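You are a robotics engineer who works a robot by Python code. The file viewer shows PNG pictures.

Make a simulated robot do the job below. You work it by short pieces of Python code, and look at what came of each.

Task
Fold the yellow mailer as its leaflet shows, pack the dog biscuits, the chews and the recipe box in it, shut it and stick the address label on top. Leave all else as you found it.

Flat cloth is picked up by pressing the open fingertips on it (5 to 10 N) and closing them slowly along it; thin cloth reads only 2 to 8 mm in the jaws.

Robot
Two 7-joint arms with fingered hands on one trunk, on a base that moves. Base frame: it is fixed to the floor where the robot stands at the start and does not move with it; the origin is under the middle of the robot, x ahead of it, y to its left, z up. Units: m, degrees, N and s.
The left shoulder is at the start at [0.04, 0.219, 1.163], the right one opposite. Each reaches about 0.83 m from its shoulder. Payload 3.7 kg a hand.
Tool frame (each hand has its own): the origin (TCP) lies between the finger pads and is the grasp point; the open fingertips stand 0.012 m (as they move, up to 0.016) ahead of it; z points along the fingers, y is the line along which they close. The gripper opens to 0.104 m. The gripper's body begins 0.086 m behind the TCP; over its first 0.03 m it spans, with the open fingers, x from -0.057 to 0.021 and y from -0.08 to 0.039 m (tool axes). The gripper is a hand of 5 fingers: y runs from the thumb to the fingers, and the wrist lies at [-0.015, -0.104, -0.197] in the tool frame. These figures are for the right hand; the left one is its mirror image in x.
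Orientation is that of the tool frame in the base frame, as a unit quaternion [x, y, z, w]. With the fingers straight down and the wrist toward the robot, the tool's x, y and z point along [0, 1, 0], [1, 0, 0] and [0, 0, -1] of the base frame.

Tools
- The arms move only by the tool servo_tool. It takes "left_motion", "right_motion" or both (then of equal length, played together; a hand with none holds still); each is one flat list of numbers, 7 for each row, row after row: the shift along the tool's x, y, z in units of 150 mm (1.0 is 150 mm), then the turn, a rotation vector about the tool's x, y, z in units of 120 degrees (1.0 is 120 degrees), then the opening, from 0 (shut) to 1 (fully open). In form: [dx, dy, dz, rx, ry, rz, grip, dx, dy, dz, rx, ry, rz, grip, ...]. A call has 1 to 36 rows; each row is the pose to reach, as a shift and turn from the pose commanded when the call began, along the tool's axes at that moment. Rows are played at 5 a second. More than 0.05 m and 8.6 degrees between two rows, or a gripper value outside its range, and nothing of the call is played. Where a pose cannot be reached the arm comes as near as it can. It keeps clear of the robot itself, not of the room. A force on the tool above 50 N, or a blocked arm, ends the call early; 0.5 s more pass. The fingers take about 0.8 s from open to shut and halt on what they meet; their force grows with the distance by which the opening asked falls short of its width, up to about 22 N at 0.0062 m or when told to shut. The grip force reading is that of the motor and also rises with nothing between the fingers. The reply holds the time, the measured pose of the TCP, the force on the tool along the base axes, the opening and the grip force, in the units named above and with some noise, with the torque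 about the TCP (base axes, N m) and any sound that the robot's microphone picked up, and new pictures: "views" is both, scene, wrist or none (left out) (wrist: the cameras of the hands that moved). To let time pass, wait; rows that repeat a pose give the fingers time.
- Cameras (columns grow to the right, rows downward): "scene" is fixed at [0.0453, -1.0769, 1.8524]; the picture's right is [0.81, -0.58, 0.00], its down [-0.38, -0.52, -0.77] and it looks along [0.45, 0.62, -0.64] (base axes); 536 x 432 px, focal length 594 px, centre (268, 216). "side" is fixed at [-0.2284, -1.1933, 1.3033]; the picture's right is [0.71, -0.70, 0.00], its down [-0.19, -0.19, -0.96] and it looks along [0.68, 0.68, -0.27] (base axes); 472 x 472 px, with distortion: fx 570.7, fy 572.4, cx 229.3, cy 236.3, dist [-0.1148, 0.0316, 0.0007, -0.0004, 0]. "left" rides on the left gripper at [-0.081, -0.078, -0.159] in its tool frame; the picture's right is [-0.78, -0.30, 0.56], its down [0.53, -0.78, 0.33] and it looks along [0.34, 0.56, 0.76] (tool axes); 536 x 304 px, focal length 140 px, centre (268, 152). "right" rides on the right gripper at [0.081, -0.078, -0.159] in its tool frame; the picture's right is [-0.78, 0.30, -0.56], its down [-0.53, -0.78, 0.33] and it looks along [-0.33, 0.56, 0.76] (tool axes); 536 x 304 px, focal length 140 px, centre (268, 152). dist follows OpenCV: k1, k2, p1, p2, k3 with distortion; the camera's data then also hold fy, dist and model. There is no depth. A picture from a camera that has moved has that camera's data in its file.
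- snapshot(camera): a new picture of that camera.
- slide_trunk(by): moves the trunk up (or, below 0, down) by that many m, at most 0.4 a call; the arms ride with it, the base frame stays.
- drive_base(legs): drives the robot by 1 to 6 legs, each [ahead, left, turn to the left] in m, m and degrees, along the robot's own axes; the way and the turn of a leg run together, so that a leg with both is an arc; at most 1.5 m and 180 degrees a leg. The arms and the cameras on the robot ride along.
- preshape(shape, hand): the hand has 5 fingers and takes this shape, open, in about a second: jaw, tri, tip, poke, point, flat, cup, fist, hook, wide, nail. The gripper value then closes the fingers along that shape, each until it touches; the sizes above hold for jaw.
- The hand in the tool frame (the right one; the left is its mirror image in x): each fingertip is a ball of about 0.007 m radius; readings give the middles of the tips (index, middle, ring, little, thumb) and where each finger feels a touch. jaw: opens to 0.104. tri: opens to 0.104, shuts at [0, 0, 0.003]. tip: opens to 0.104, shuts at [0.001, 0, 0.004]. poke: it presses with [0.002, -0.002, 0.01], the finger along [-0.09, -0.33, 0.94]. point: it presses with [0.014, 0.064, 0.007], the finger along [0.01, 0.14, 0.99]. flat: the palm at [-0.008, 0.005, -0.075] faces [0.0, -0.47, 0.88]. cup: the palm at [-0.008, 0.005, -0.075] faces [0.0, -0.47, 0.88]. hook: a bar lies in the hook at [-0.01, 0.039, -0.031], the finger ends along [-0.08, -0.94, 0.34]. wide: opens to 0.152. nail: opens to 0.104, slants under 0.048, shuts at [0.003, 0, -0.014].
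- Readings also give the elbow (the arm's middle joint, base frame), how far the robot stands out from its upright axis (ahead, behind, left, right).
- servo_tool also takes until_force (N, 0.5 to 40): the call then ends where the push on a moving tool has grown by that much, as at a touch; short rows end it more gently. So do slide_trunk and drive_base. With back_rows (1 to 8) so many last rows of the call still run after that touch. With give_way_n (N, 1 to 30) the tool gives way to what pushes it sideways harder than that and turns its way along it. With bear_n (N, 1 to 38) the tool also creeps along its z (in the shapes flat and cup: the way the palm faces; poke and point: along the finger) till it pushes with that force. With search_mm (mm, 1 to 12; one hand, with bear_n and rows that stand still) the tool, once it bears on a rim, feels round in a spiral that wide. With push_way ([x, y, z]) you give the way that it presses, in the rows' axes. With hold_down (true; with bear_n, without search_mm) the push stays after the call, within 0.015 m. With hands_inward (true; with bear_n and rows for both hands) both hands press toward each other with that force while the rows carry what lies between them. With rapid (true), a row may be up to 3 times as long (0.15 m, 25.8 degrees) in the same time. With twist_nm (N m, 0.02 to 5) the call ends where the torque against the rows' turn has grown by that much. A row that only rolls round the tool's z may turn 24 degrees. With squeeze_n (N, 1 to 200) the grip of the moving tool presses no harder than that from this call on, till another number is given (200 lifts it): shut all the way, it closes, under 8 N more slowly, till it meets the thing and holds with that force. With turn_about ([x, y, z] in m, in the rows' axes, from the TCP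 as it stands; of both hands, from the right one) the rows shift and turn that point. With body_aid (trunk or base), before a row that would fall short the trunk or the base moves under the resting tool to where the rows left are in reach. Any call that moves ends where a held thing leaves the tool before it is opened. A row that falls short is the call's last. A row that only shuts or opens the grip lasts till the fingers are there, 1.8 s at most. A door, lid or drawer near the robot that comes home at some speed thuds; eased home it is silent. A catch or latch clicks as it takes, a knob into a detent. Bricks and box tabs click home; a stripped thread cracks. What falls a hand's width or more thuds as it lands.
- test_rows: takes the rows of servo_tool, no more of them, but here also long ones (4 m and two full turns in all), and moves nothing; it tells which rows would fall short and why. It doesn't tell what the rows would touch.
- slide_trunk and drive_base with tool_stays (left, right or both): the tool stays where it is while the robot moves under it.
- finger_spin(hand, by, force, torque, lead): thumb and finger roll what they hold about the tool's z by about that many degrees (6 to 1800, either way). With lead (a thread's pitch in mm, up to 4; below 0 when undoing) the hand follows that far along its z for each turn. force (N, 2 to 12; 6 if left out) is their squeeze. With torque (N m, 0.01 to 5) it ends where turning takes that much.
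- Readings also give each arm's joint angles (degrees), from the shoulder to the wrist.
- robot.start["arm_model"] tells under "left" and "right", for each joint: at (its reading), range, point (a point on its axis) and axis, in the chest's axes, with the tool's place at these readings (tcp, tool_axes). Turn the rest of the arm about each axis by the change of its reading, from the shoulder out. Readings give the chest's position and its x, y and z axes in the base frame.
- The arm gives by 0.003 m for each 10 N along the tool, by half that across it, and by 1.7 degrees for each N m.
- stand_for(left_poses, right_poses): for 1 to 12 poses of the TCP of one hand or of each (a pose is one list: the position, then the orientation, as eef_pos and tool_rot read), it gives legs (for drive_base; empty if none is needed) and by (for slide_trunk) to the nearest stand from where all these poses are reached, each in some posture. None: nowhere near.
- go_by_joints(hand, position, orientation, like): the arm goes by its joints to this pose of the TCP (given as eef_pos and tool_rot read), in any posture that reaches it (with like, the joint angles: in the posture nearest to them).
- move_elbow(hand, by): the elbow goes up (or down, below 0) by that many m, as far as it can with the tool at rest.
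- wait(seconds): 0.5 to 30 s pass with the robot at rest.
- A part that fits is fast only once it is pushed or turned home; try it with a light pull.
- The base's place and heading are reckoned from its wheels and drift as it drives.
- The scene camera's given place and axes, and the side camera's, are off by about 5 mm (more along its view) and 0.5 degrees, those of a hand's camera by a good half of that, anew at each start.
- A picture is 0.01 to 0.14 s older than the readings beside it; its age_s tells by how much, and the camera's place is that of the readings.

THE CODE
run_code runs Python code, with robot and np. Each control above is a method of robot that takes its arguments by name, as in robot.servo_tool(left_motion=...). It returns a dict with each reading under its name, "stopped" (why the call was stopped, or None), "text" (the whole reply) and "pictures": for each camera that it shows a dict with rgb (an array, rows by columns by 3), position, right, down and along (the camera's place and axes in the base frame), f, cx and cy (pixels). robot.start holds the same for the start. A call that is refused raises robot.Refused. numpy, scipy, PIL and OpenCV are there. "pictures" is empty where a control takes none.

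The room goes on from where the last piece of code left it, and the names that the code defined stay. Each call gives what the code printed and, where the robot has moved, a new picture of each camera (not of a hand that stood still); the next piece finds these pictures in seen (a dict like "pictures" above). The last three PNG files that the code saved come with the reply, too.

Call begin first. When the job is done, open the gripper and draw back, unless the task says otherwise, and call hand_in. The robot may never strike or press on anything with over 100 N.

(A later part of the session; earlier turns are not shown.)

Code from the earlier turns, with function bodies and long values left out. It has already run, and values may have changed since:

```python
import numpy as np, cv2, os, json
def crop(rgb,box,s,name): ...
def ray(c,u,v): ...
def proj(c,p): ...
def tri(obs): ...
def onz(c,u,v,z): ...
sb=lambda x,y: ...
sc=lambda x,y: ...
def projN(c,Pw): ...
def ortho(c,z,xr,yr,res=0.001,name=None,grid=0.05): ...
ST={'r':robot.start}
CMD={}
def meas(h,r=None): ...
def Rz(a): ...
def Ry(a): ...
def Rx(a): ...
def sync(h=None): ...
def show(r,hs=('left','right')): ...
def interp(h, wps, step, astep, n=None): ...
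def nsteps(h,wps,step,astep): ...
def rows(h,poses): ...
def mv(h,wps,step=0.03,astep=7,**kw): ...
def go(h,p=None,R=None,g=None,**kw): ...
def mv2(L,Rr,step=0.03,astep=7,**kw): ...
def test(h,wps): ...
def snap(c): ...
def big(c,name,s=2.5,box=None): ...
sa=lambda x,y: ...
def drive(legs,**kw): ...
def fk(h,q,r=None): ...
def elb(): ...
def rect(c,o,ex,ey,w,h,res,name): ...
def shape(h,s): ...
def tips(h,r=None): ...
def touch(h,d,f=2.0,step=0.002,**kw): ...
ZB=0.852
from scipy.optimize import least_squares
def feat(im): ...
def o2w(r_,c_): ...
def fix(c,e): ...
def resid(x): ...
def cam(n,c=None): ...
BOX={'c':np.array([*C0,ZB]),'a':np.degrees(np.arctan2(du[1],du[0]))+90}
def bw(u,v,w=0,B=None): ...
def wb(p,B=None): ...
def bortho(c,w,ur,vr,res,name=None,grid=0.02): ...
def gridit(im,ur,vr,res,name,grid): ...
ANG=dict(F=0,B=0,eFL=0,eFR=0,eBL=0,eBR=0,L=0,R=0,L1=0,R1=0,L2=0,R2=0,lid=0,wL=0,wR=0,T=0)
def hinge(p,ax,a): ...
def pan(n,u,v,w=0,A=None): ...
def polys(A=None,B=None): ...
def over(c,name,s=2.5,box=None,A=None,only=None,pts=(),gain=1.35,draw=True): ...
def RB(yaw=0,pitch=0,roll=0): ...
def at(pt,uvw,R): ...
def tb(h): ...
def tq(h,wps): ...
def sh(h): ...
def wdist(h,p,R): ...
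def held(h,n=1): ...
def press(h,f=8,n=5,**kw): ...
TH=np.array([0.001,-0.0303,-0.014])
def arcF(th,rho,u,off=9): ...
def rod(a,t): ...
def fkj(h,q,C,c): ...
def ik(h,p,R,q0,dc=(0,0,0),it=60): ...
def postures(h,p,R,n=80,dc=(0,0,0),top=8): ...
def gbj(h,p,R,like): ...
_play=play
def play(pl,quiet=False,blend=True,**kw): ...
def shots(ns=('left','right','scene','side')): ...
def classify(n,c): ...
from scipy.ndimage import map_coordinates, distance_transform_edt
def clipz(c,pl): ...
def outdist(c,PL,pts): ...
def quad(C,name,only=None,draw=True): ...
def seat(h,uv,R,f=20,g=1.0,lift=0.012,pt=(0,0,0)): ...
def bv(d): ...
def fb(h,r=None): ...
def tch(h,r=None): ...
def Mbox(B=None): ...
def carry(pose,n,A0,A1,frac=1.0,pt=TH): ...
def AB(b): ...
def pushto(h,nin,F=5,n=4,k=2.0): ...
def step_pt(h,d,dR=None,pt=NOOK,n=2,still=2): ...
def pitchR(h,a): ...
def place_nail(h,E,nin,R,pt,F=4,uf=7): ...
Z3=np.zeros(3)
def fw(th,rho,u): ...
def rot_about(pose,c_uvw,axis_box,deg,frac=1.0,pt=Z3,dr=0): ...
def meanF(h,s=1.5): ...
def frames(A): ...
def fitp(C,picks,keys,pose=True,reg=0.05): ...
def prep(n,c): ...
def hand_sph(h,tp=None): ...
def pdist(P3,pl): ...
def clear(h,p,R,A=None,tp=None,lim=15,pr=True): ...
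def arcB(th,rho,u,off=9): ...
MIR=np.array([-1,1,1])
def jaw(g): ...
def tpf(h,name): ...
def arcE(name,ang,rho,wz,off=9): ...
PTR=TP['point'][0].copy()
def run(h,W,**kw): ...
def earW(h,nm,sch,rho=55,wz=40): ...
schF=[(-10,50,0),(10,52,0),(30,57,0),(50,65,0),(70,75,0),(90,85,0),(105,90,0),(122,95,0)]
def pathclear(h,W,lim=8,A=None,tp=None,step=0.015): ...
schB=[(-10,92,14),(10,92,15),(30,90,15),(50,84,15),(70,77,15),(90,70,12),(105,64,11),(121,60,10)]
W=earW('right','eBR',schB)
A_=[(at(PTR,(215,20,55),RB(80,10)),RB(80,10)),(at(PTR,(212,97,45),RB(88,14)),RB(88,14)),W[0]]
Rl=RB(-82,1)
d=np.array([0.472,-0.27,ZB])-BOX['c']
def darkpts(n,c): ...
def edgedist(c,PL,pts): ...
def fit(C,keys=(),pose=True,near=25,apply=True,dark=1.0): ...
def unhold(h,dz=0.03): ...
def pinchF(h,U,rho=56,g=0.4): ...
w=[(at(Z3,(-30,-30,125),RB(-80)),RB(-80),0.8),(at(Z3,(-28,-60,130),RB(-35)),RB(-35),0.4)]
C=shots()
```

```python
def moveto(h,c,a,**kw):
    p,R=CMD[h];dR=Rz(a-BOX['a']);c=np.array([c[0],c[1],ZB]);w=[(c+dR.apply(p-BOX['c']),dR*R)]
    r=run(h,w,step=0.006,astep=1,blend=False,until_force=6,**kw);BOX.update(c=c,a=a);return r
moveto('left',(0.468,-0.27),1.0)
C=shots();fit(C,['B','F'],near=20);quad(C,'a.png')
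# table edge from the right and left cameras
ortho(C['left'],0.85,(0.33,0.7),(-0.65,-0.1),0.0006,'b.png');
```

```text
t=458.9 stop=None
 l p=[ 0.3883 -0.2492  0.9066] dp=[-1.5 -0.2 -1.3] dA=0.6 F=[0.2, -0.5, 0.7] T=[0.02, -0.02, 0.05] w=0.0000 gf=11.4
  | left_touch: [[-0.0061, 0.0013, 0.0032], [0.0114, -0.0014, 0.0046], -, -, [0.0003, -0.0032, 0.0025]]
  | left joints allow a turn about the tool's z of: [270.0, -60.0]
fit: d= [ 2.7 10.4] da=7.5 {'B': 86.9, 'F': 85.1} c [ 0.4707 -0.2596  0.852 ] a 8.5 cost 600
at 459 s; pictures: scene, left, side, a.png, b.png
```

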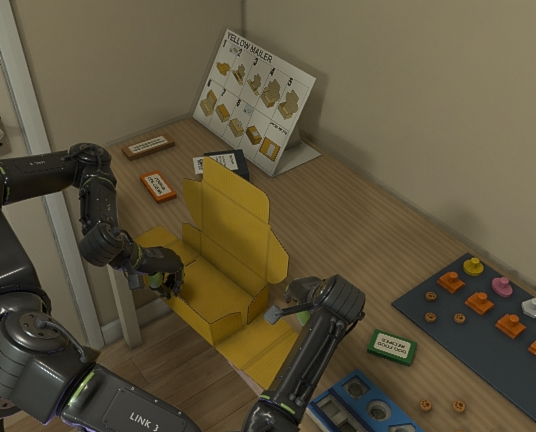

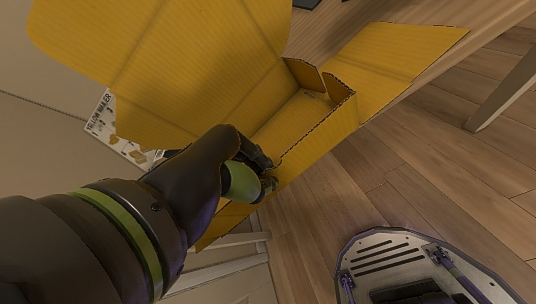

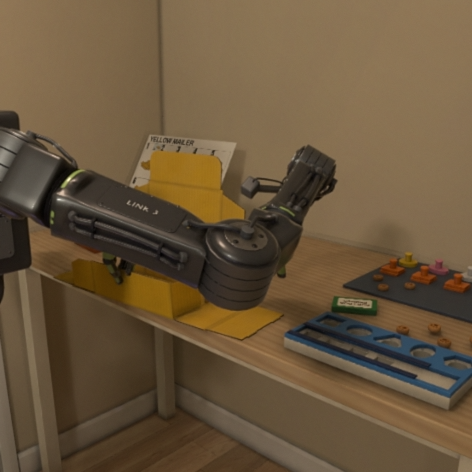

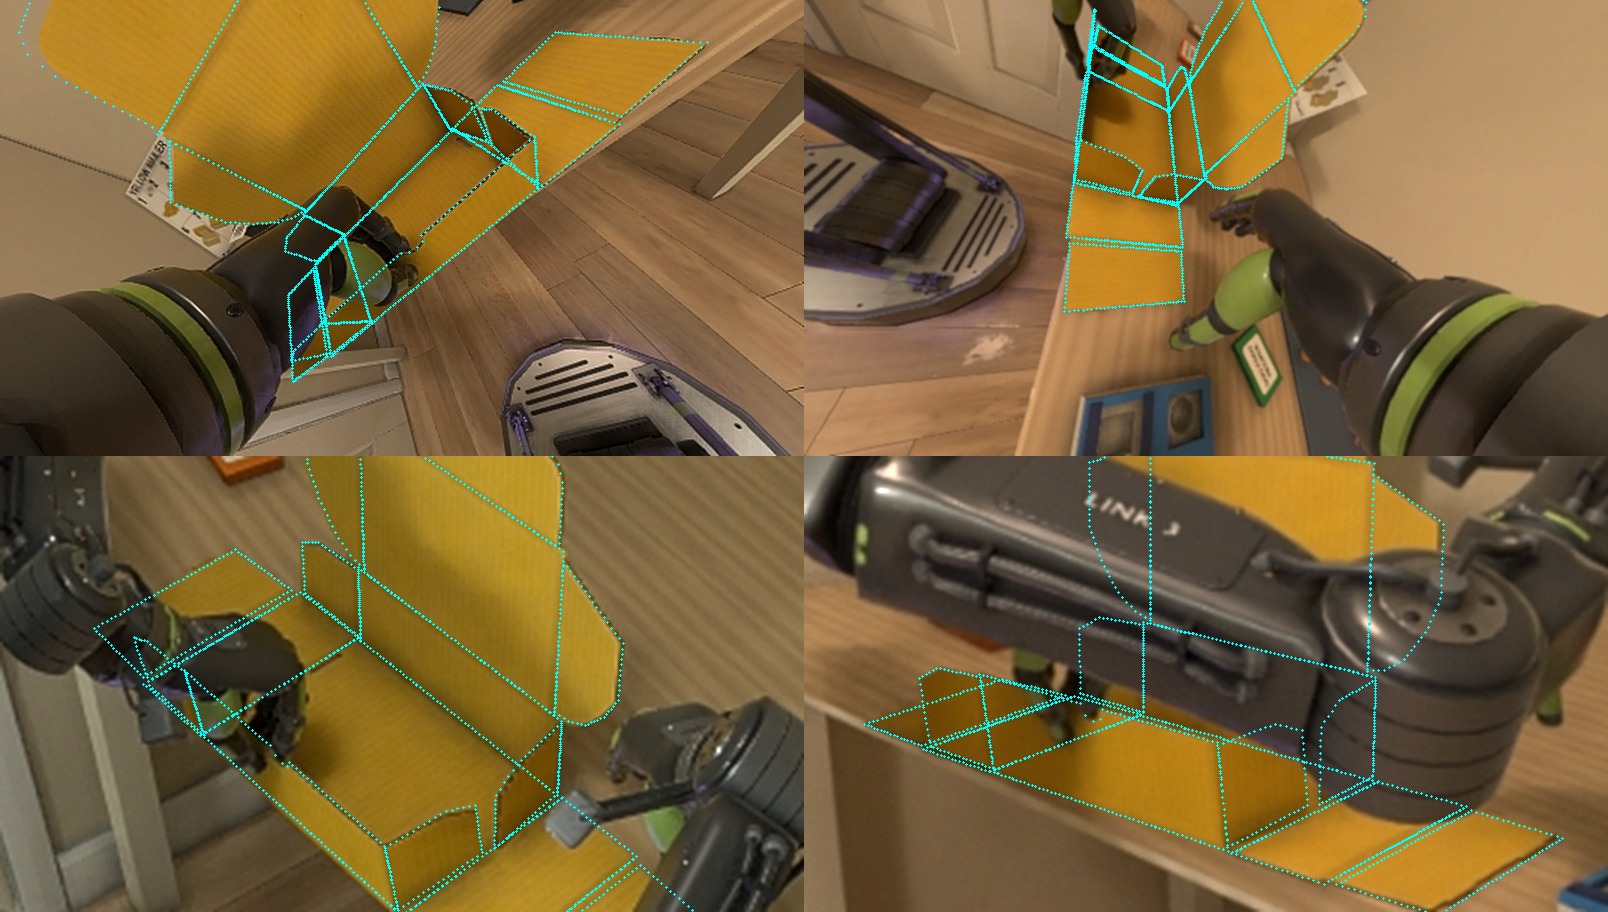

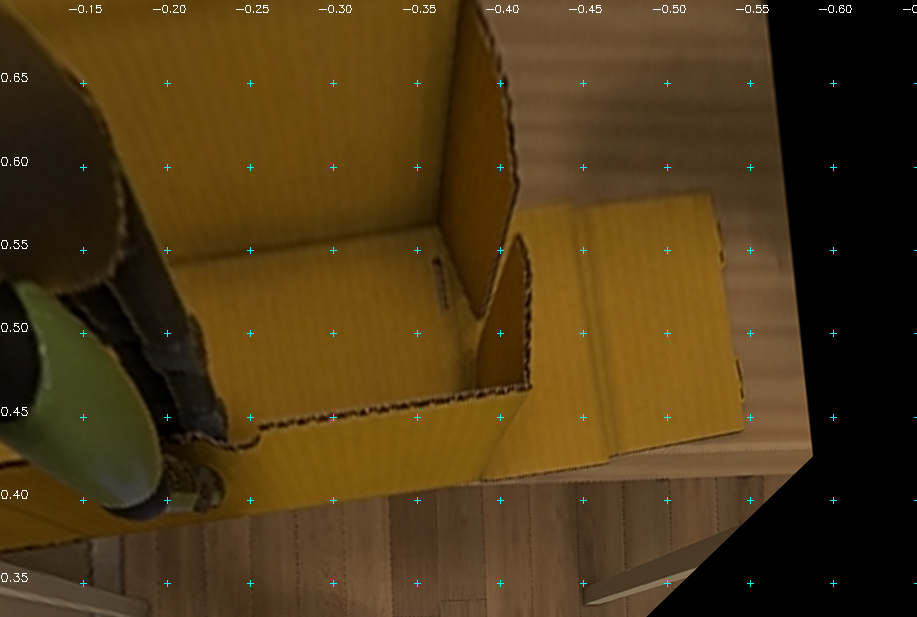

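```python
sync('left');mv('left',[(None,None,0.15),(None,None,0.35)],views='none',quiet=True,squeeze_n=200)
run('left',[(CMD['left'][0]+[0,0,0.06],None),(at(Z3,(-150,-60,135),RB(-55)),RB(-55))],step=0.02,quiet=True)
r=drive([[-0.06,0,0]],tool_stays='both')
shape('left','point')
C=shots();fit({k:C[k] for k in('scene','side')},['B','F'],apply=False);fit({k:C[k] for k in('left','right')},['B','F'],apply=False);fit(C,['B','F','eFR','eBR'],near=15)
Rr=RB(82,1)
w=[(at(Z3,(200,-10,135),RB(80,3)),RB(80,3),1.0),(at(Z3,(28,-4,125),Rr),Rr),(at(Z3,(25,-2,30),Rr),Rr)];pathclear('right',w,lim=12);run('right',w,step=0.02,quiet=True)
seat('right',(25,-2),Rr,f=20,lift=0)
C=shots();fit(C,['B','F'],near=15);quad(C,'a.png')
PTL=PTR*MIR
for nm,sch in(('eFL',schF),('eBL',schB)):
    W=earW('left',nm,sch);print(nm,tq('left',W),[round(wdist('left',*x),2) for x in W])
    for (a,_,_),x in zip(sch,W):clear('left',*x,A=dict(ANG,**{nm:max(a,0)}),lim=10)
```

```text
t=467.7 stop=None
 l p=[ 0.3929 -0.1181  0.9862] dp=[0. 0. 0.] dA=0.0 F=[-0.4, 0.1, -0.7] T=[-0.01, 0.03, 0.01] w=0.0367 gf=0.1
 r p=[ 0.5331 -0.5135  0.9723] dp=[0. 0. 0.] dA=0.0 F=[0.9, -0.2, 0.1] T=[0.0, 0.02, -0.01] w=0.0954 gf=0.1
[-0.0282, -0.2591, 0.2] [0.629, 0.326, 0.549, 0.509] elbows [0.1871, 0.2275, 1.17] [0.2277, -0.6937, 1.0896]
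point 0.0 [[-0.0141, 0.0662, -0.0007], [0.0101, -0.0076, -0.0552], [0.0257, -0.0109, -0.0564], [0.0379, -0.0102, -0.0599], [-0.0186, 0.0342, -0.0271]]
fit: d= [-0.9  0.2] da=-0.3 {'B': 87.6, 'F': 85.6} c [ 0.4698 -0.2594  0.852 ] a 8.1 cost 223
fit: d= [1.1 1. ] da=-0.2 {'B': 86.6, 'F': 86.7} c [ 0.4718 -0.2586  0.852 ] a 8.3 cost 230
fit: d= [-0.1  1.6] da=-0.3 {'B': 87.0, 'F': 86.7, 'eFR': 79.8, 'eBR': 79.0} c [ 0.4706 -0.258   0.852 ] a 8.2 cost 501
path {'wR': ('f3', 5)}
t=479.3 stop=None
 r p=[ 0.4718 -0.283   0.8618] dp=[0. 0. 0.] dA=0.0 F=[-3.9, -3.6, 20.7] T=[0.21, -0.1, 0.09] w=0.0953 gf=0.1
  | right_touch: [-, [-0.0091, 0.0612, 0.0109], -, -, [0.0013, -0.062, 0.0071]]
  | right joints allow a turn about the tool's z of: [140.0, -80.0]
[[-35.2  -0.8   9.3]
 [-32.2  15.7   8.1]
 [-30.9  33.4  12.2]
 [-25.2  47.1  30.3]
 [ 85.7 -10.1   6.7]]
fit: d= [ 0.1 -0.7] da=-0.2 {'B': 86.8, 'F': 85.7} c [ 0.4707 -0.2587  0.852 ] a 8.0 cost 695
eFL every row is in reach [np.float64(0.26), np.float64(0.29), np.float64(0.32), np.float64(0.35), np.float64(0.39), np.float64(0.43), np.float64(0.44), np.float64(0.46)]
{'eFL': ('f0', 10)}
{'eFL': ('f0', 2)}
{'eFL': ('f0', 4)}
{'eFL': ('t0', 6)}
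{'eFL': ('t0', 7)}
{'eFL': ('t0', 7)}
{'eFL': ('t0', 8)}
{'eFL': ('t0', 8)}
eBL every row is in reach [np.float64(0.58), np.float64(0.57), np.float64(0.54), np.float64(0.5), np.float64(0.46), np.float64(0.43), np.float64(0.41), np.float64(0.4)]
{'eBL': ('f0', 9)}
{'eBL': ('t0', 1)}
{'eBL': ('t0', 3)}
{'eBL': ('t0', 4)}
{'eBL': ('t0', 5)}
{'eBL': ('t0', 7)}
{'eBL': ('t0', 7)}
{'eBL': ('t0', 8)}
at 482 s; pictures: scene, right, left, side, a.png
```

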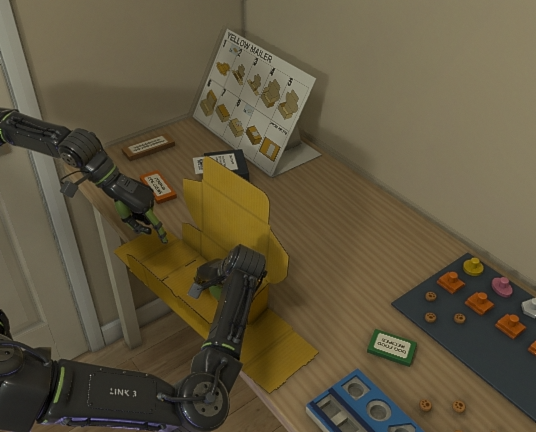

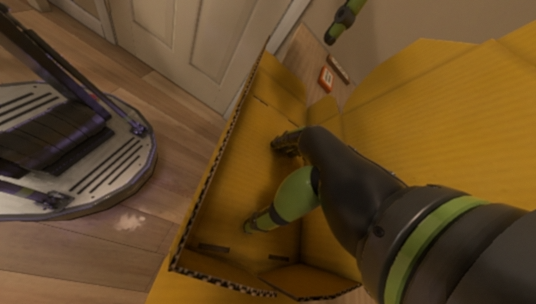

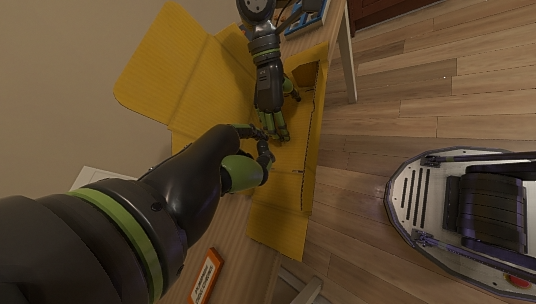

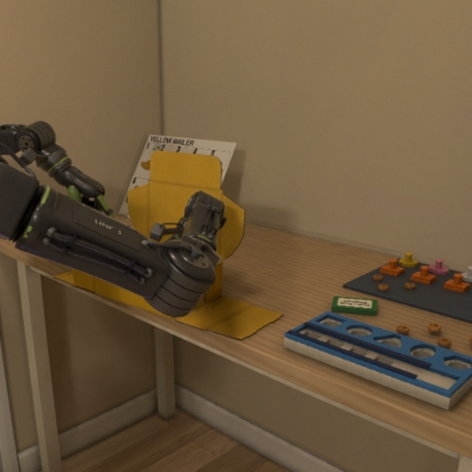

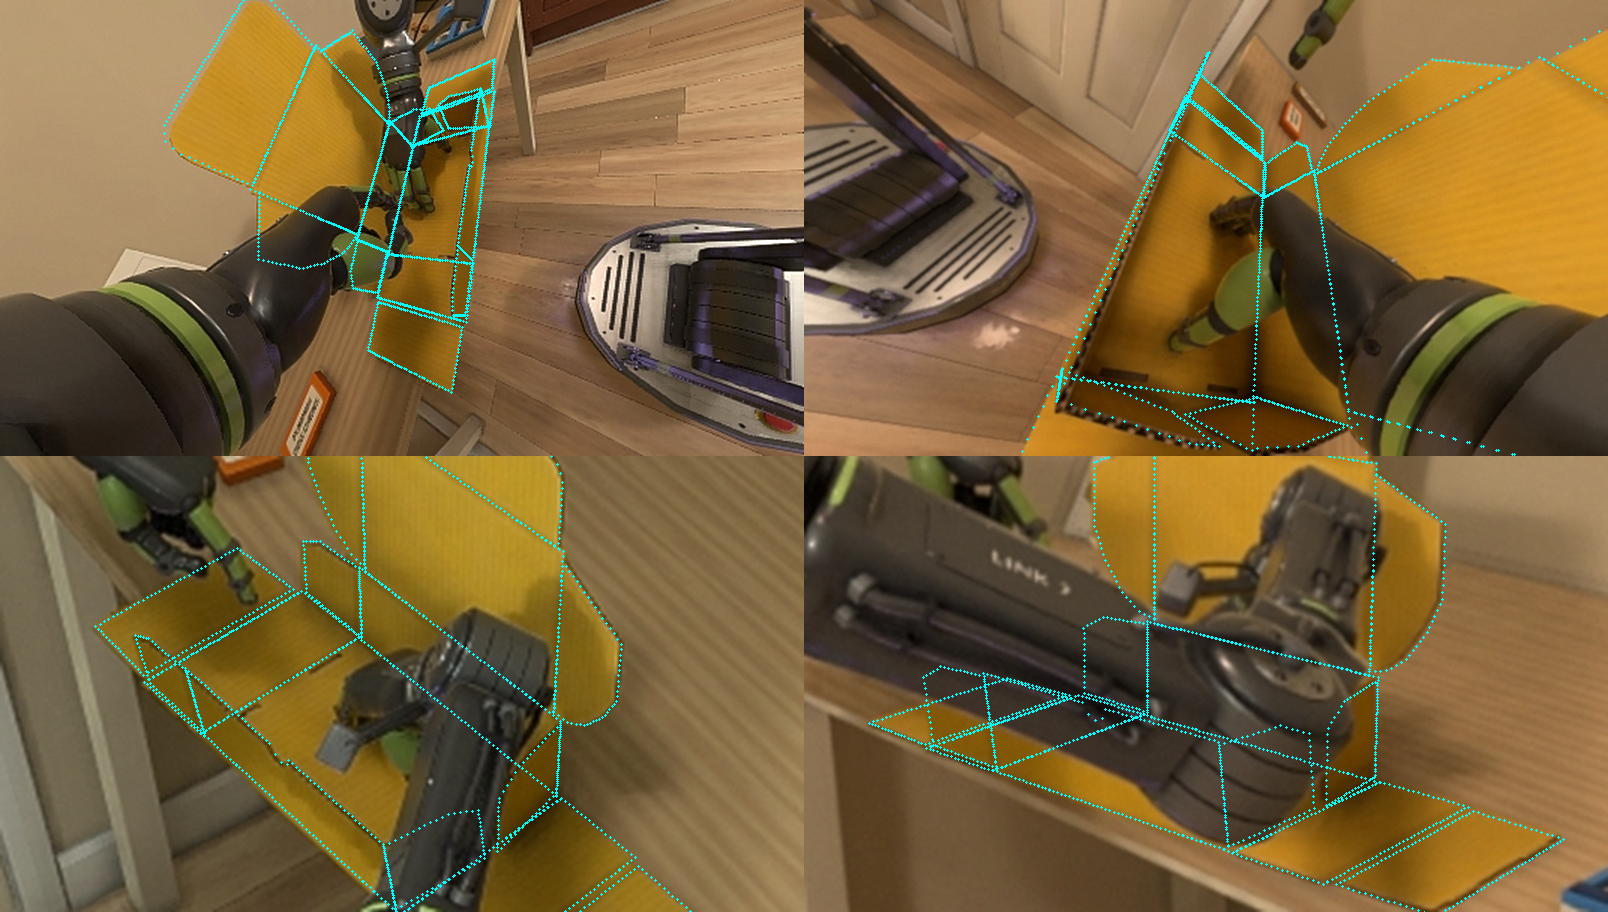

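```python
schF[-1]=(126,95,0);schB[-1]=(125,60,10)
W=earW('left','eFL',schF)
A_=[(at(PTL,(-165,-108,115),RB(-55,0)),RB(-55,0)),(at(PTL,(-168,-103,55),RB(-52,0)),RB(-52,0)),W[0]];pathclear('left',A_,12);run('left',A_,step=0.015,quiet=True);elb()
r=run('left',W[1:],step=0.005,astep=3,until_force=7);print(fb('left'));robot.wait(seconds=1.5)
run('left',[W[6],W[5],W[4],(at(PTL,(-175,-30,60),RB(-75,5)),RB(-75,5))],step=0.01,quiet=True)
ANG.update(eFL=90);C=shots();fit(C,['B','F','eFL'],near=15)
W=earW('left','eBL',schB)
A_=[(at(PTL,(-215,20,55),RB(-80,10)),RB(-80,10)),(at(PTL,(-212,99,45),RB(-88,14)),RB(-88,14)),W[0]]
pathclear('left',A_,25);print(tq('left',A_));quad(C,'a.png')
```

```text
path {'eFL': ('f0', 10)}
 elbows [0.0854, 0.267, 1.1508] [0.2656, -0.5826, 1.0259] 
 qL [66.7, 78.8, -89.6, 137.1, 54.6, -43.7, 26.1] qR [55.0, 22.5, -56.8, 78.0, 83.3, -72.1, -49.7] trunk [-0.424, 0.048]
t=497.2 stop=None
 l p=[ 0.443  -0.1037  0.889 ] dp=[ 1.3  0.9 -1. ] dA=0.5 F=[1.0, 1.4, -0.2] T=[-0.06, 0.03, -0.01] w=0.0960 gf=0.0
  | left_touch: [[-0.0177, 0.0691, -0.003], -, -, -, -]
  | right_touch: [-, [-0.0091, 0.0616, 0.0115], -, -, [0.0029, -0.0661, 0.0068]]
  | left joints allow a turn about the tool's z of: [140.0, -190.0]
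[-1.2  1.2 -0.2]
fit: d= [0.5 1.7] da=0.0 {'B': 86.6, 'F': 87.8, 'eFL': 86.4} c [ 0.4712 -0.257   0.852 ] a 8.0 cost 597
path {'eBL': ('f0', 9)}
every row is in reach
at 504 s; pictures: scene, left, side, a.png
```

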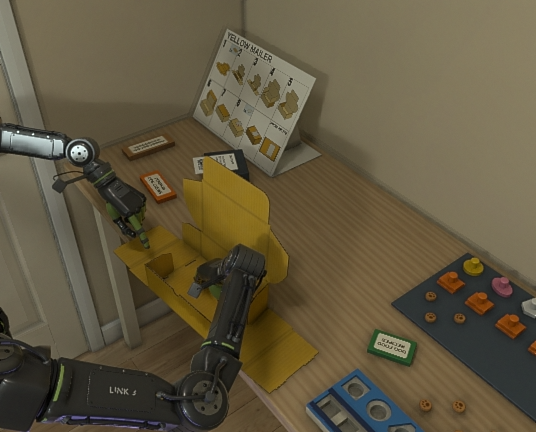

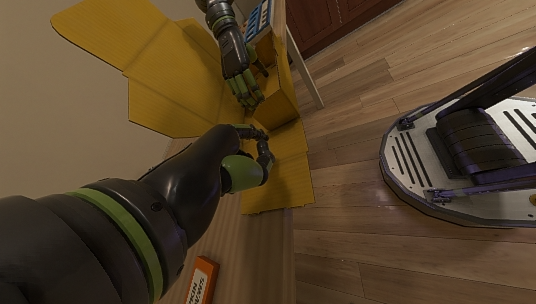

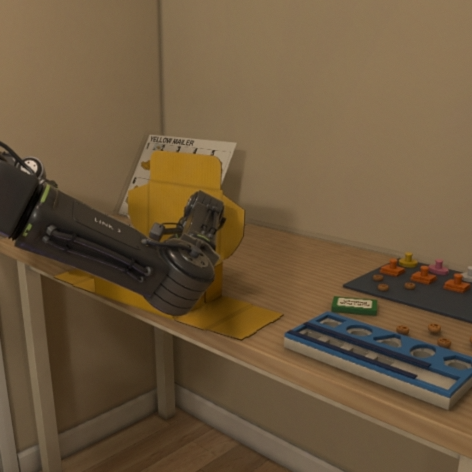

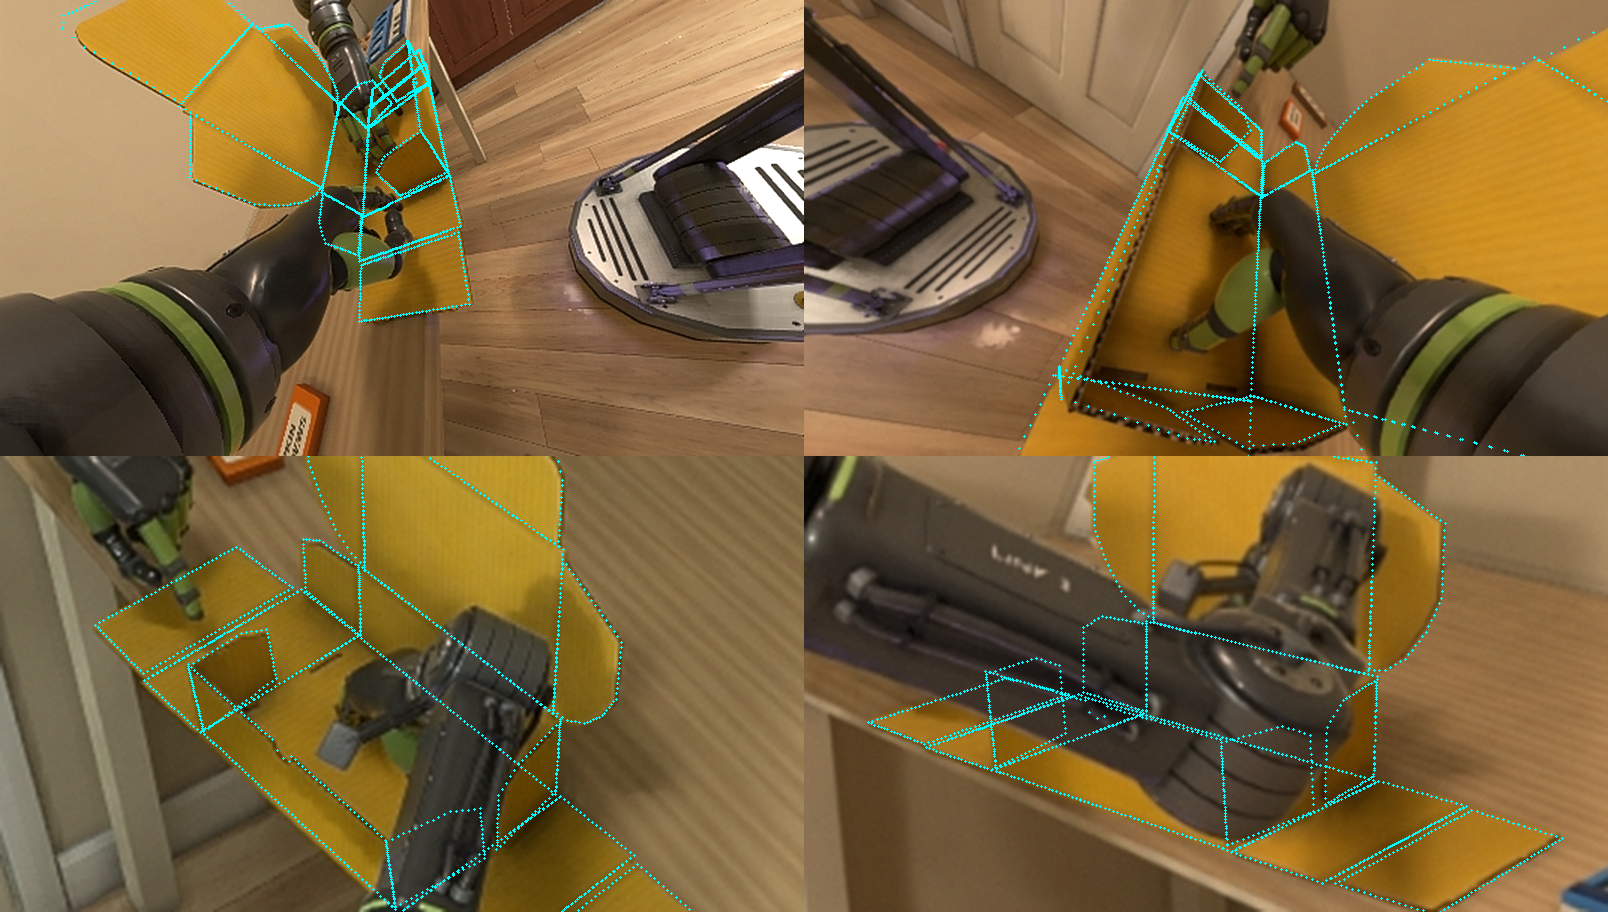

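```python
run('left',A_,step=0.015,quiet=True);elb()
r=run('left',W[1:],step=0.005,astep=3,until_force=7);print(fb('left'));robot.wait(seconds=1.5)
run('left',[W[6],W[5],W[4],(at(PTL,(-185,10,70),RB(-70,8)),RB(-70,8)),(at(PTL,(-200,-20,120),RB(-55,5)),RB(-55,5))],step=0.012,quiet=True)
ANG.update(eBL=88);C=shots();fit(C,['B','F','eFL','eBL'],near=15);quad(C,'a.png')
big(C['left'],'b.png')
```

```text
elbows [0.2624, 0.1345, 1.102] [0.2664, -0.5804, 1.0238] 
 qL [69.6, 36.6, -76.1, 40.7, 130.6, -75.8, -93.1] qR [54.8, 22.4, -56.9, 78.0, 83.2, -71.9, -49.8] trunk [-0.424, 0.048]
t=517.7 stop=None
 l p=[ 0.4548 -0.1009  0.8772] dp=[-0.1  1.1 -1. ] dA=0.3 F=[0.0, 0.2, -0.1] T=[0.03, 0.0, 0.02] w=0.0961 gf=0.1
  | left_touch: [[-0.0097, 0.0692, 0.0051], -, -, -, -]
  | right_touch: [-, [-0.0095, 0.0619, 0.0119], -, -, [0.0031, -0.0646, 0.0069]]
  | left joints allow a turn about the tool's z of: [0.0, 0.0]
[-0.2  0.  -0.1]
fit: d= [-0.4  0. ] da=-0.0 {'B': 89.2, 'F': 88.0, 'eFL': 87.0, 'eBL': 81.6} c [ 0.4707 -0.257   0.852 ] a 8.0 cost 488
at 525 s; pictures: scene, left, side, a.png, b.png
```

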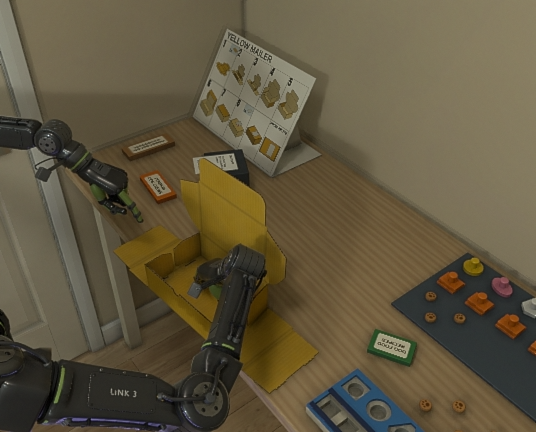

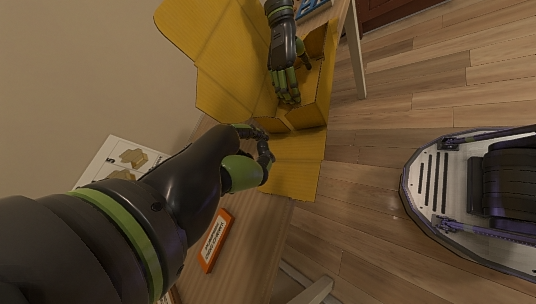

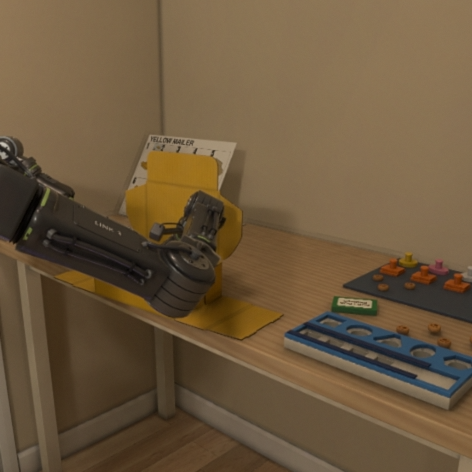

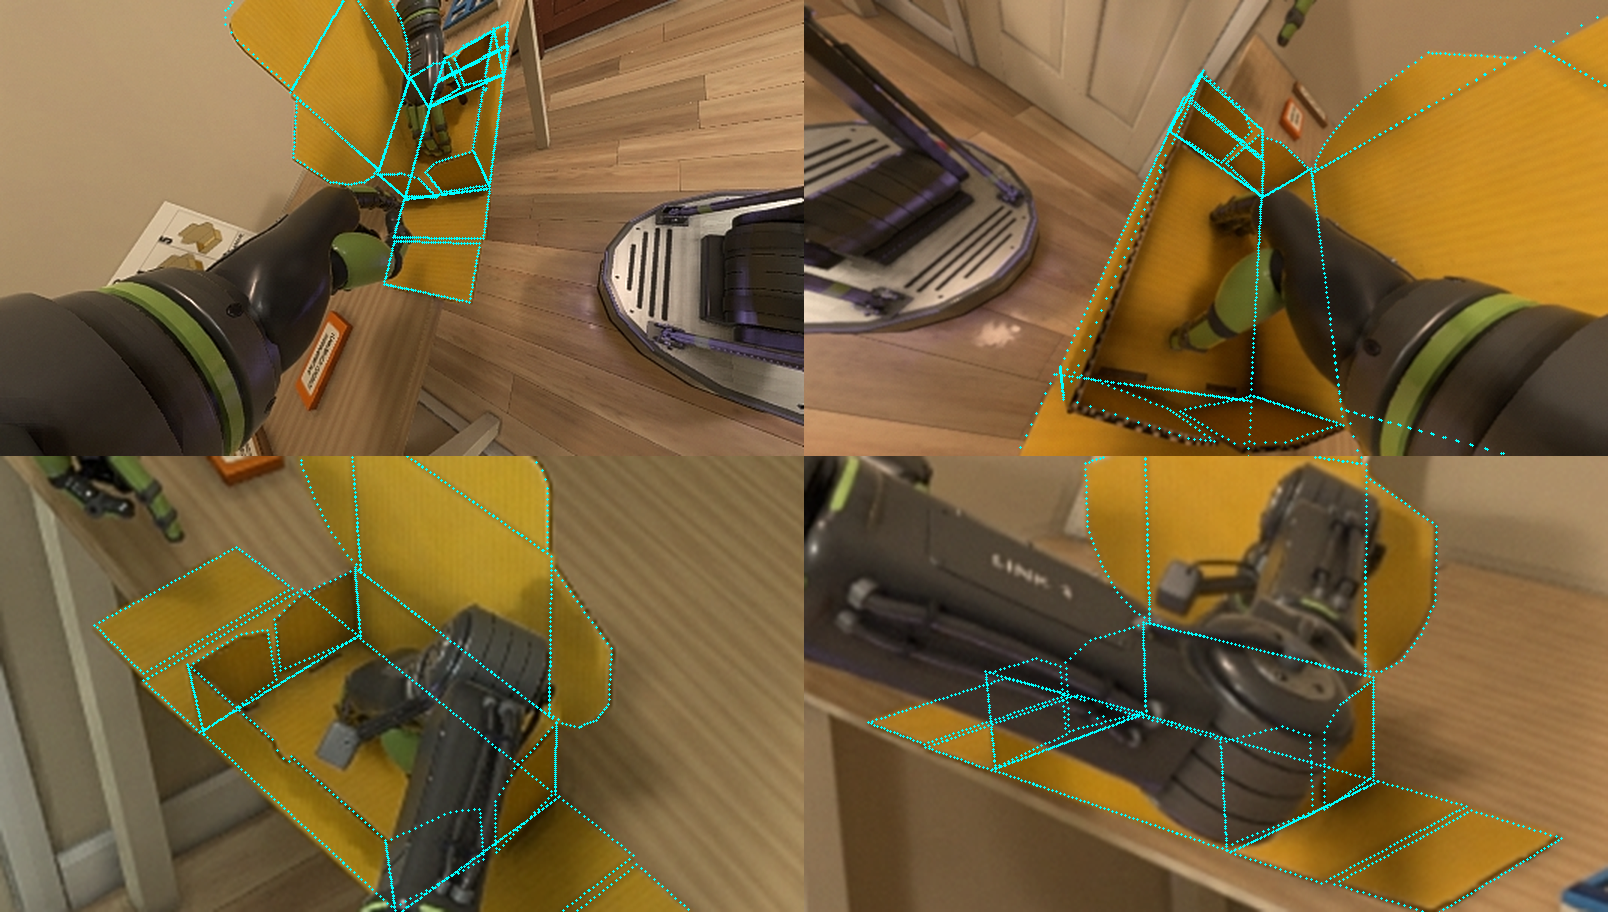

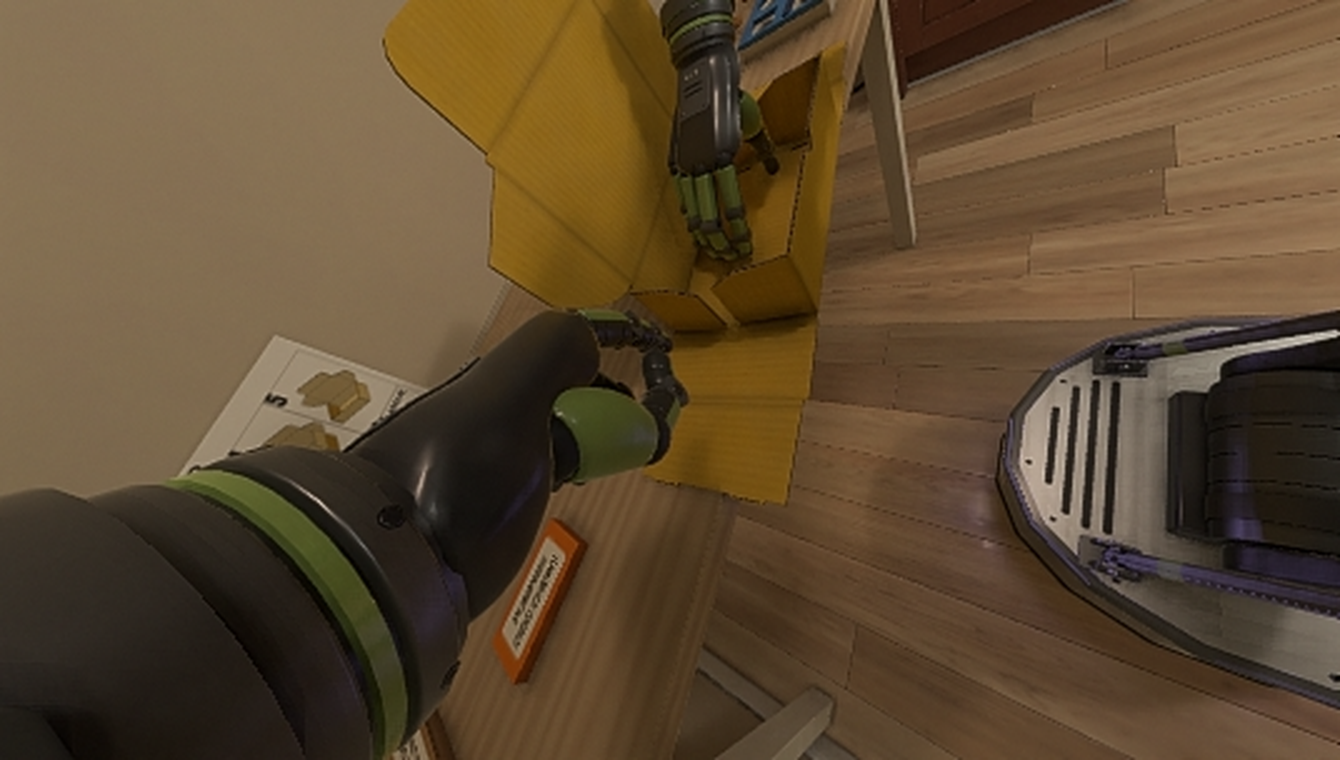

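```python
unhold('right',0.012)
Rr=RB(85,1);w=[(at(Z3,(68,-8,26),Rr),Rr,0.4)];clear('right',at(Z3,(68,-8,10),Rr),Rr,tp=tpf('right',0.4),lim=15)
run('right',w,step=0.012,quiet=True);seat('right',(68,-8),Rr,f=24,g=0.4,lift=0)
shape('left','nail');go('left',None,None,0.45,views='none',quiet=True);mv('left',[(None,None)]*3,views='none',quiet=True)
print(ST['r']['left_fingertips']);THL=TH*MIR
C=shots();fit(C,['B','F','eFL','eBL','wL'],near=12)
def AS(s,a,b,fr=0.5): return dict(ANG,**{s:a,s+'1':b*fr,s+'2':b*(1-fr)})
def sideW(h,s,sch,v=-52,u=272,off=-9):
    sg=1 if s=='R' else -1;pt_=TH*(MIR if h=='left' else 1)
    return [(at(pt_,pan(s+'2',sg*(u-du),v,off,AS(s,a,b))*1000,RB(sg*yw,pt)),RB(sg*yw,pt)) for a,b,du,yw,pt in sch]
schS=[(0,0,0,88,28),(7,6,0,88,28),(16,14,1,88,28),(28,24,3,88,28),(45,26,5,88,28),(60,27,6,88,26),(75,28,6,88,24),(90,30,6,88,22),(91,50,6,88,20),(91,70,6,88,18),(91,90,6,88,18),(91,105,6,88,16),(91,120,6,88,14)]
W=sideW('left','L',schS)
R=W[0][1];A_=[(at(THL,(-305,-60,70),R),R),(at(THL,(-305,-54,-14),R),R),(at(THL,(-272,-52,-14),R),R)]
pathclear('left',A_,12);print(tq('left',A_+W))
for s_,x in zip(schS,W): print(s_[:2],np.round(wb(x[0]+x[1].apply(THL))*1000),end=' ');clear('left',*x,A=AS('L',*s_[:2]),lim=10)
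```

```text
{'floor': ('t1', -1), 'eFR': ('th', 7), 'table': ('t1', 1)}
t=532.5 stop=None
 r p=[ 0.4727 -0.3249  0.8642] dp=[0. 0. 0.] dA=0.0 F=[-0.7, -5.6, 23.8] T=[-0.66, 0.11, -0.04] w=0.0417 gf=4.5
  | right_touch: [[0.0087, 0.0242, 0.0104], [-0.0065, 0.0248, 0.0108], -, -, [0.0043, -0.0288, 0.0112]]
  | right joints allow a turn about the tool's z of: [130.0, -120.0]
[[ 43.6 -10.9   9. ]
 [ 42.2   5.9   8.7]
 [ 42.5  22.1  12.1]
 [ 41.9  37.9  24.8]
 [ 94.9 -10.8  10.7]]
nail 0.0932 [[-0.0011, 0.0584, 0.002], [0.0094, -0.0033, -0.0466], [0.0249, -0.0081, -0.0567], [0.0358, -0.0084, -0.0631], [-0.0022, -0.0527, 0.003]]
[[-0.0012, 0.03, -0.014], [0.0094, -0.0033, -0.0466], [0.0242, -0.0064, -0.0551], [0.0373, -0.0068, -0.0626], [-0.0007, -0.0304, -0.0138]]
fit: d= [0.4 1.1] da=0.1 {'B': 89.3, 'F': 87.8, 'eFL': 87.7, 'eBL': 82.2, 'wL': -2.9} c [ 0.4712 -0.2559  0.852 ] a 8.1 cost 520
path {'L2': ('th', -8)}
every row is in reach
(0, 0) [-272.  -52.   -9.] {'L2': ('th', -5)}
(7, 6) [-272.  -52.   17.] {'L2': ('th', -5)}
(16, 14) [-263.  -52.   50.] {'L2': ('th', -3)}
(28, 24) [-240.  -52.   87.] {'L2': ('th', 0)}
(45, 26) [-207.  -52.  118.] {'L2': ('t4', 2)}
(60, 27) [-172.  -52.  136.] {'L2': ('t4', 2)}
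(75, 28) [-134.  -52.  145.] {'L2': ('t4', 2)}
(90, 30) [-93. -52. 143.] {'L2': ('t4', 2)}
(91, 50) [-71. -52. 130.] {'L2': ('t4', 2)}
(91, 70) [-57. -52. 112.] {'L2': ('t4', 2)}
(91, 90) [-49. -52.  90.] {'L2': ('t4', 2)}
(91, 105) [-49. -52.  72.] {'L2': ('t4', 2)}
(91, 120) [-53. -52.  56.] {'L2': ('t4', 2)}
at 536 s; pictures: scene, right, left, side
```

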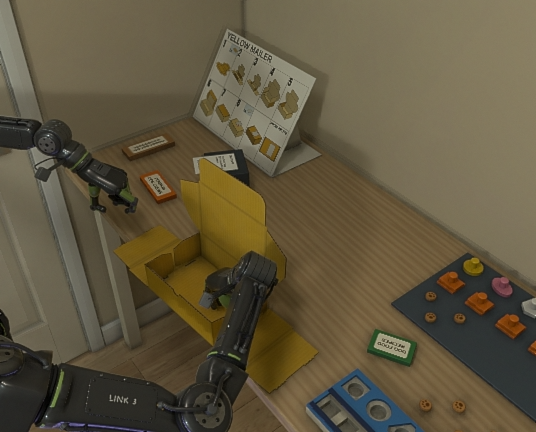

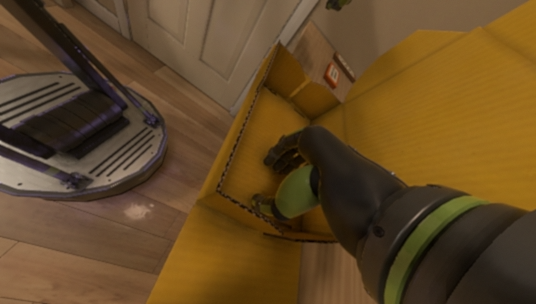

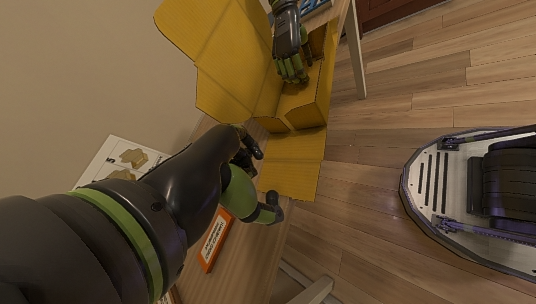

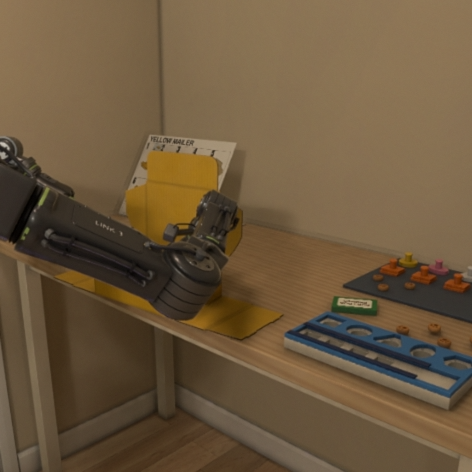

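```python
run('left',A_[:1],step=0.02,quiet=True);run('left',A_[1:2],step=0.008,until_force=5,quiet=True);elb()
r=run('left',A_[2:],step=0.004,until_force=4);print(tb('left')[[0,4]])
r=run('left',W[:5],step=0.005,until_force=7);print(fb('left'),tb('left')[4]);elb()
ANG.update(AS('L',45,26));C=shots();fit(C,['B','F','L','L1','L2'],near=15);quad(C,'a.png')
```

```text
elbows [0.1172, 0.2491, 1.1054] [0.2585, -0.6036, 1.0261] 
 qL [53.1, 69.6, -82.8, 85.9, 156.3, -54.7, -107.7] qR [55.2, 26.4, -55.1, 79.0, 85.5, -76.0, -53.6] trunk [-0.42, 0.052]
t=544.7 stop=None
 l p=[ 0.3873 -0.0268  0.8407] dp=[-0.8 -0.2  0.8] dA=0.2 F=[-0.6, 0.1, 1.2] T=[-0.02, 0.03, 0.04] w=0.0452 gf=0.0
  | right_touch: [[0.0106, 0.026, 0.0126], -, -, -, [0.0043, -0.0331, 0.012]]
  | left joints allow a turn about the tool's z of: [120.0, -50.0]
[[-218.6  -51.1   15.1]
 [-271.9  -52.5  -13.3]]
t=551.7 stop=None
 l p=[ 0.3972 -0.0923  0.9719] dp=[-0.2 -0.9  0.1] dA=0.4 F=[-0.4, 0.7, -0.4] T=[-0.02, -0.03, -0.04] w=0.0462 gf=0.0
  | left_touch: [-, -, -, -, [-0.001, -0.0246, -0.0139]]
  | right_touch: [[0.0099, 0.026, 0.0129], [-0.0066, 0.0255, 0.0118], -, -, [0.0047, -0.0328, 0.0104]]
  | left joints allow a turn about the tool's z of: [150.0, -30.0]
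[-0.7 -0.3 -0.4] [-206.8  -52.6  118.7]
 elbows [0.132, 0.2467, 1.1268] [0.2585, -0.6036, 1.0261] 
 qL [61.9, 68.3, -71.5, 105.9, 138.1, -46.5, -72.0] qR [55.2, 26.5, -55.0, 79.0, 85.6, -76.1, -53.7] trunk [-0.42, 0.052]
fit: d= [-0.5 -0.3] da=0.1 {'B': 87.8, 'F': 88.0, 'L': 46.1, 'L1': 8.1, 'L2': 12.4} c [ 0.4707 -0.2562  0.852 ] a 8.2 cost 492
at 552 s; pictures: scene, left, side, a.png
```

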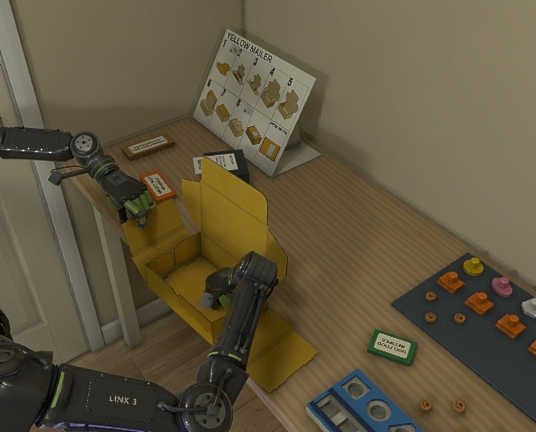

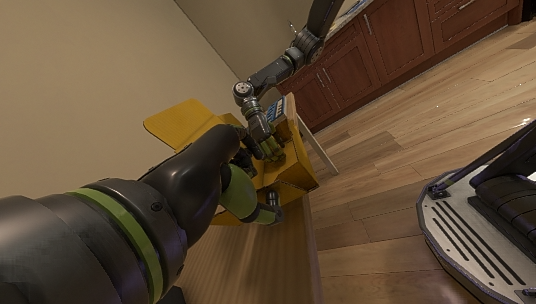

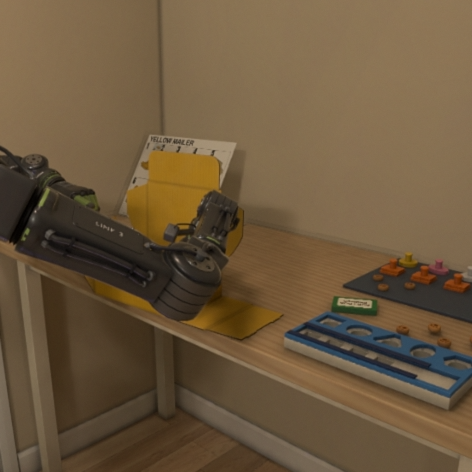

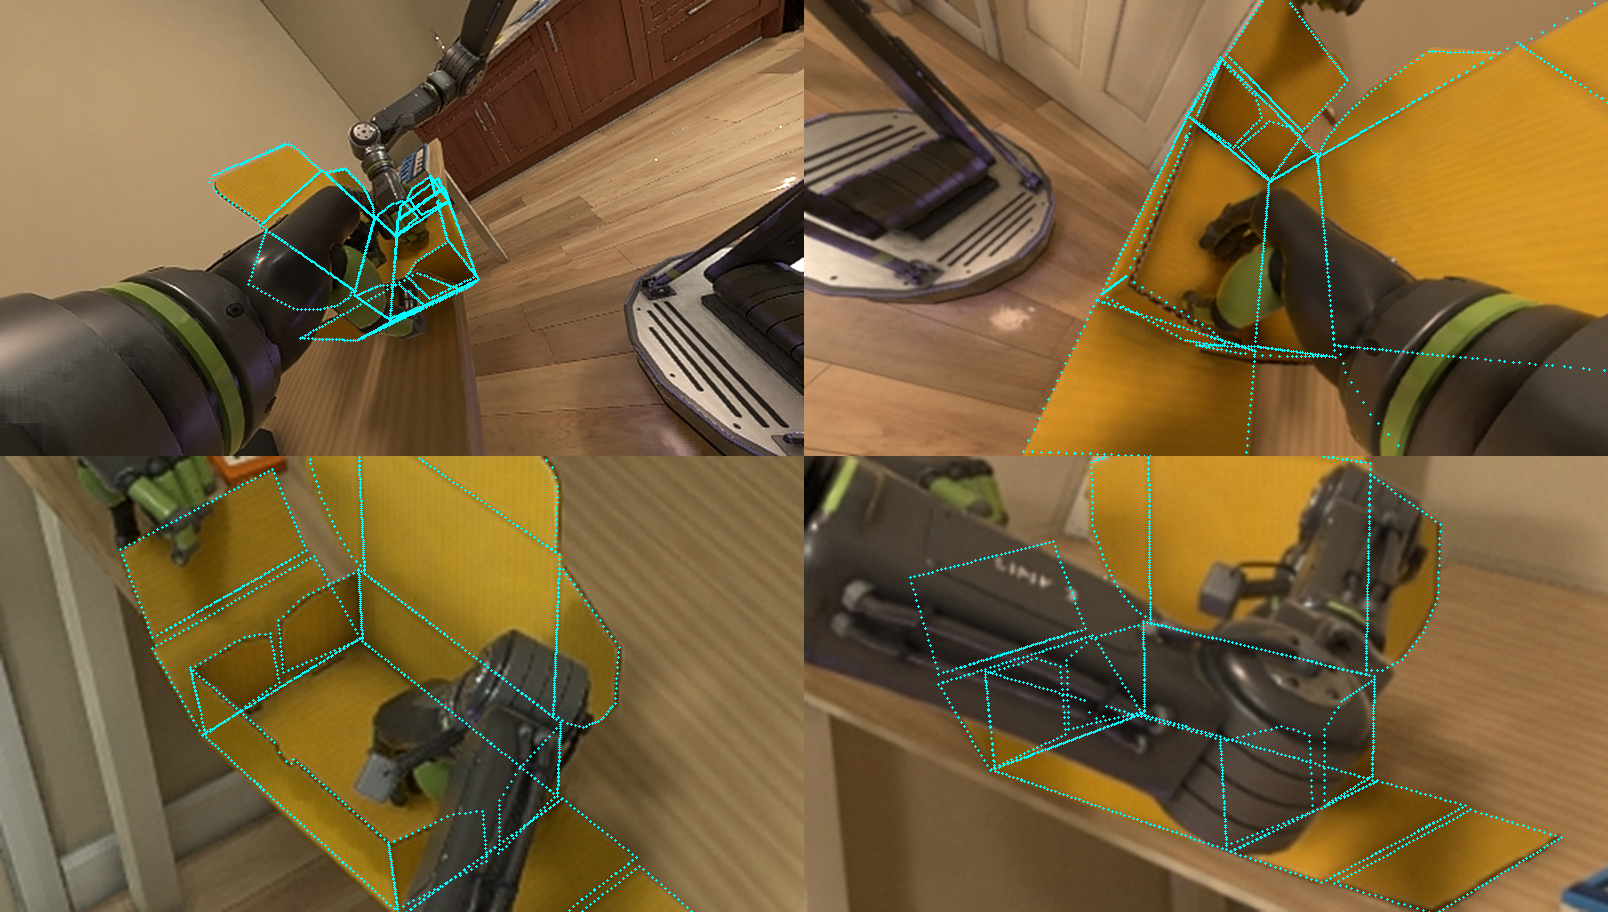

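```python
r=run('left',W[5:8],step=0.005,until_force=7);print(fb('left'),tb('left')[4])
ANG.update(AS('L',89,30),eFL=90,eBL=89);C=shots();fit(C,['B','F','L','L1','L2'],near=15);quad(C,'a.png')
over(C['scene'],'b.png',7,(120,160,260,300),draw=False);
```

```text
t=557.2 stop=None
 l p=[ 0.4124 -0.2034  0.9923] dp=[-0.9 -0.1 -0.9] dA=0.6 F=[-0.1, 2.0, 0.7] T=[-0.01, 0.03, 0.01] w=0.0465 gf=0.1
  | left_touch: [-, -, -, -, [0.0021, -0.026, -0.006]]
  | right_touch: [[0.0099, 0.026, 0.0115], [-0.0074, 0.0247, 0.0111], -, -, [0.0046, -0.0334, 0.0111]]
  | left joints allow a turn about the tool's z of: [160.0, -10.0]
[-2.   0.2  0.7] [-94.9 -52.6 142.6]
fit: d= [0.3 0.1] da=-0.1 {'B': 87.6, 'F': 88.7, 'L': 92.1, 'L1': 15.4, 'L2': 13.9} c [ 0.471  -0.2561  0.852 ] a 8.1 cost 476
at 557 s; pictures: scene, left, side, a.png, b.png
```

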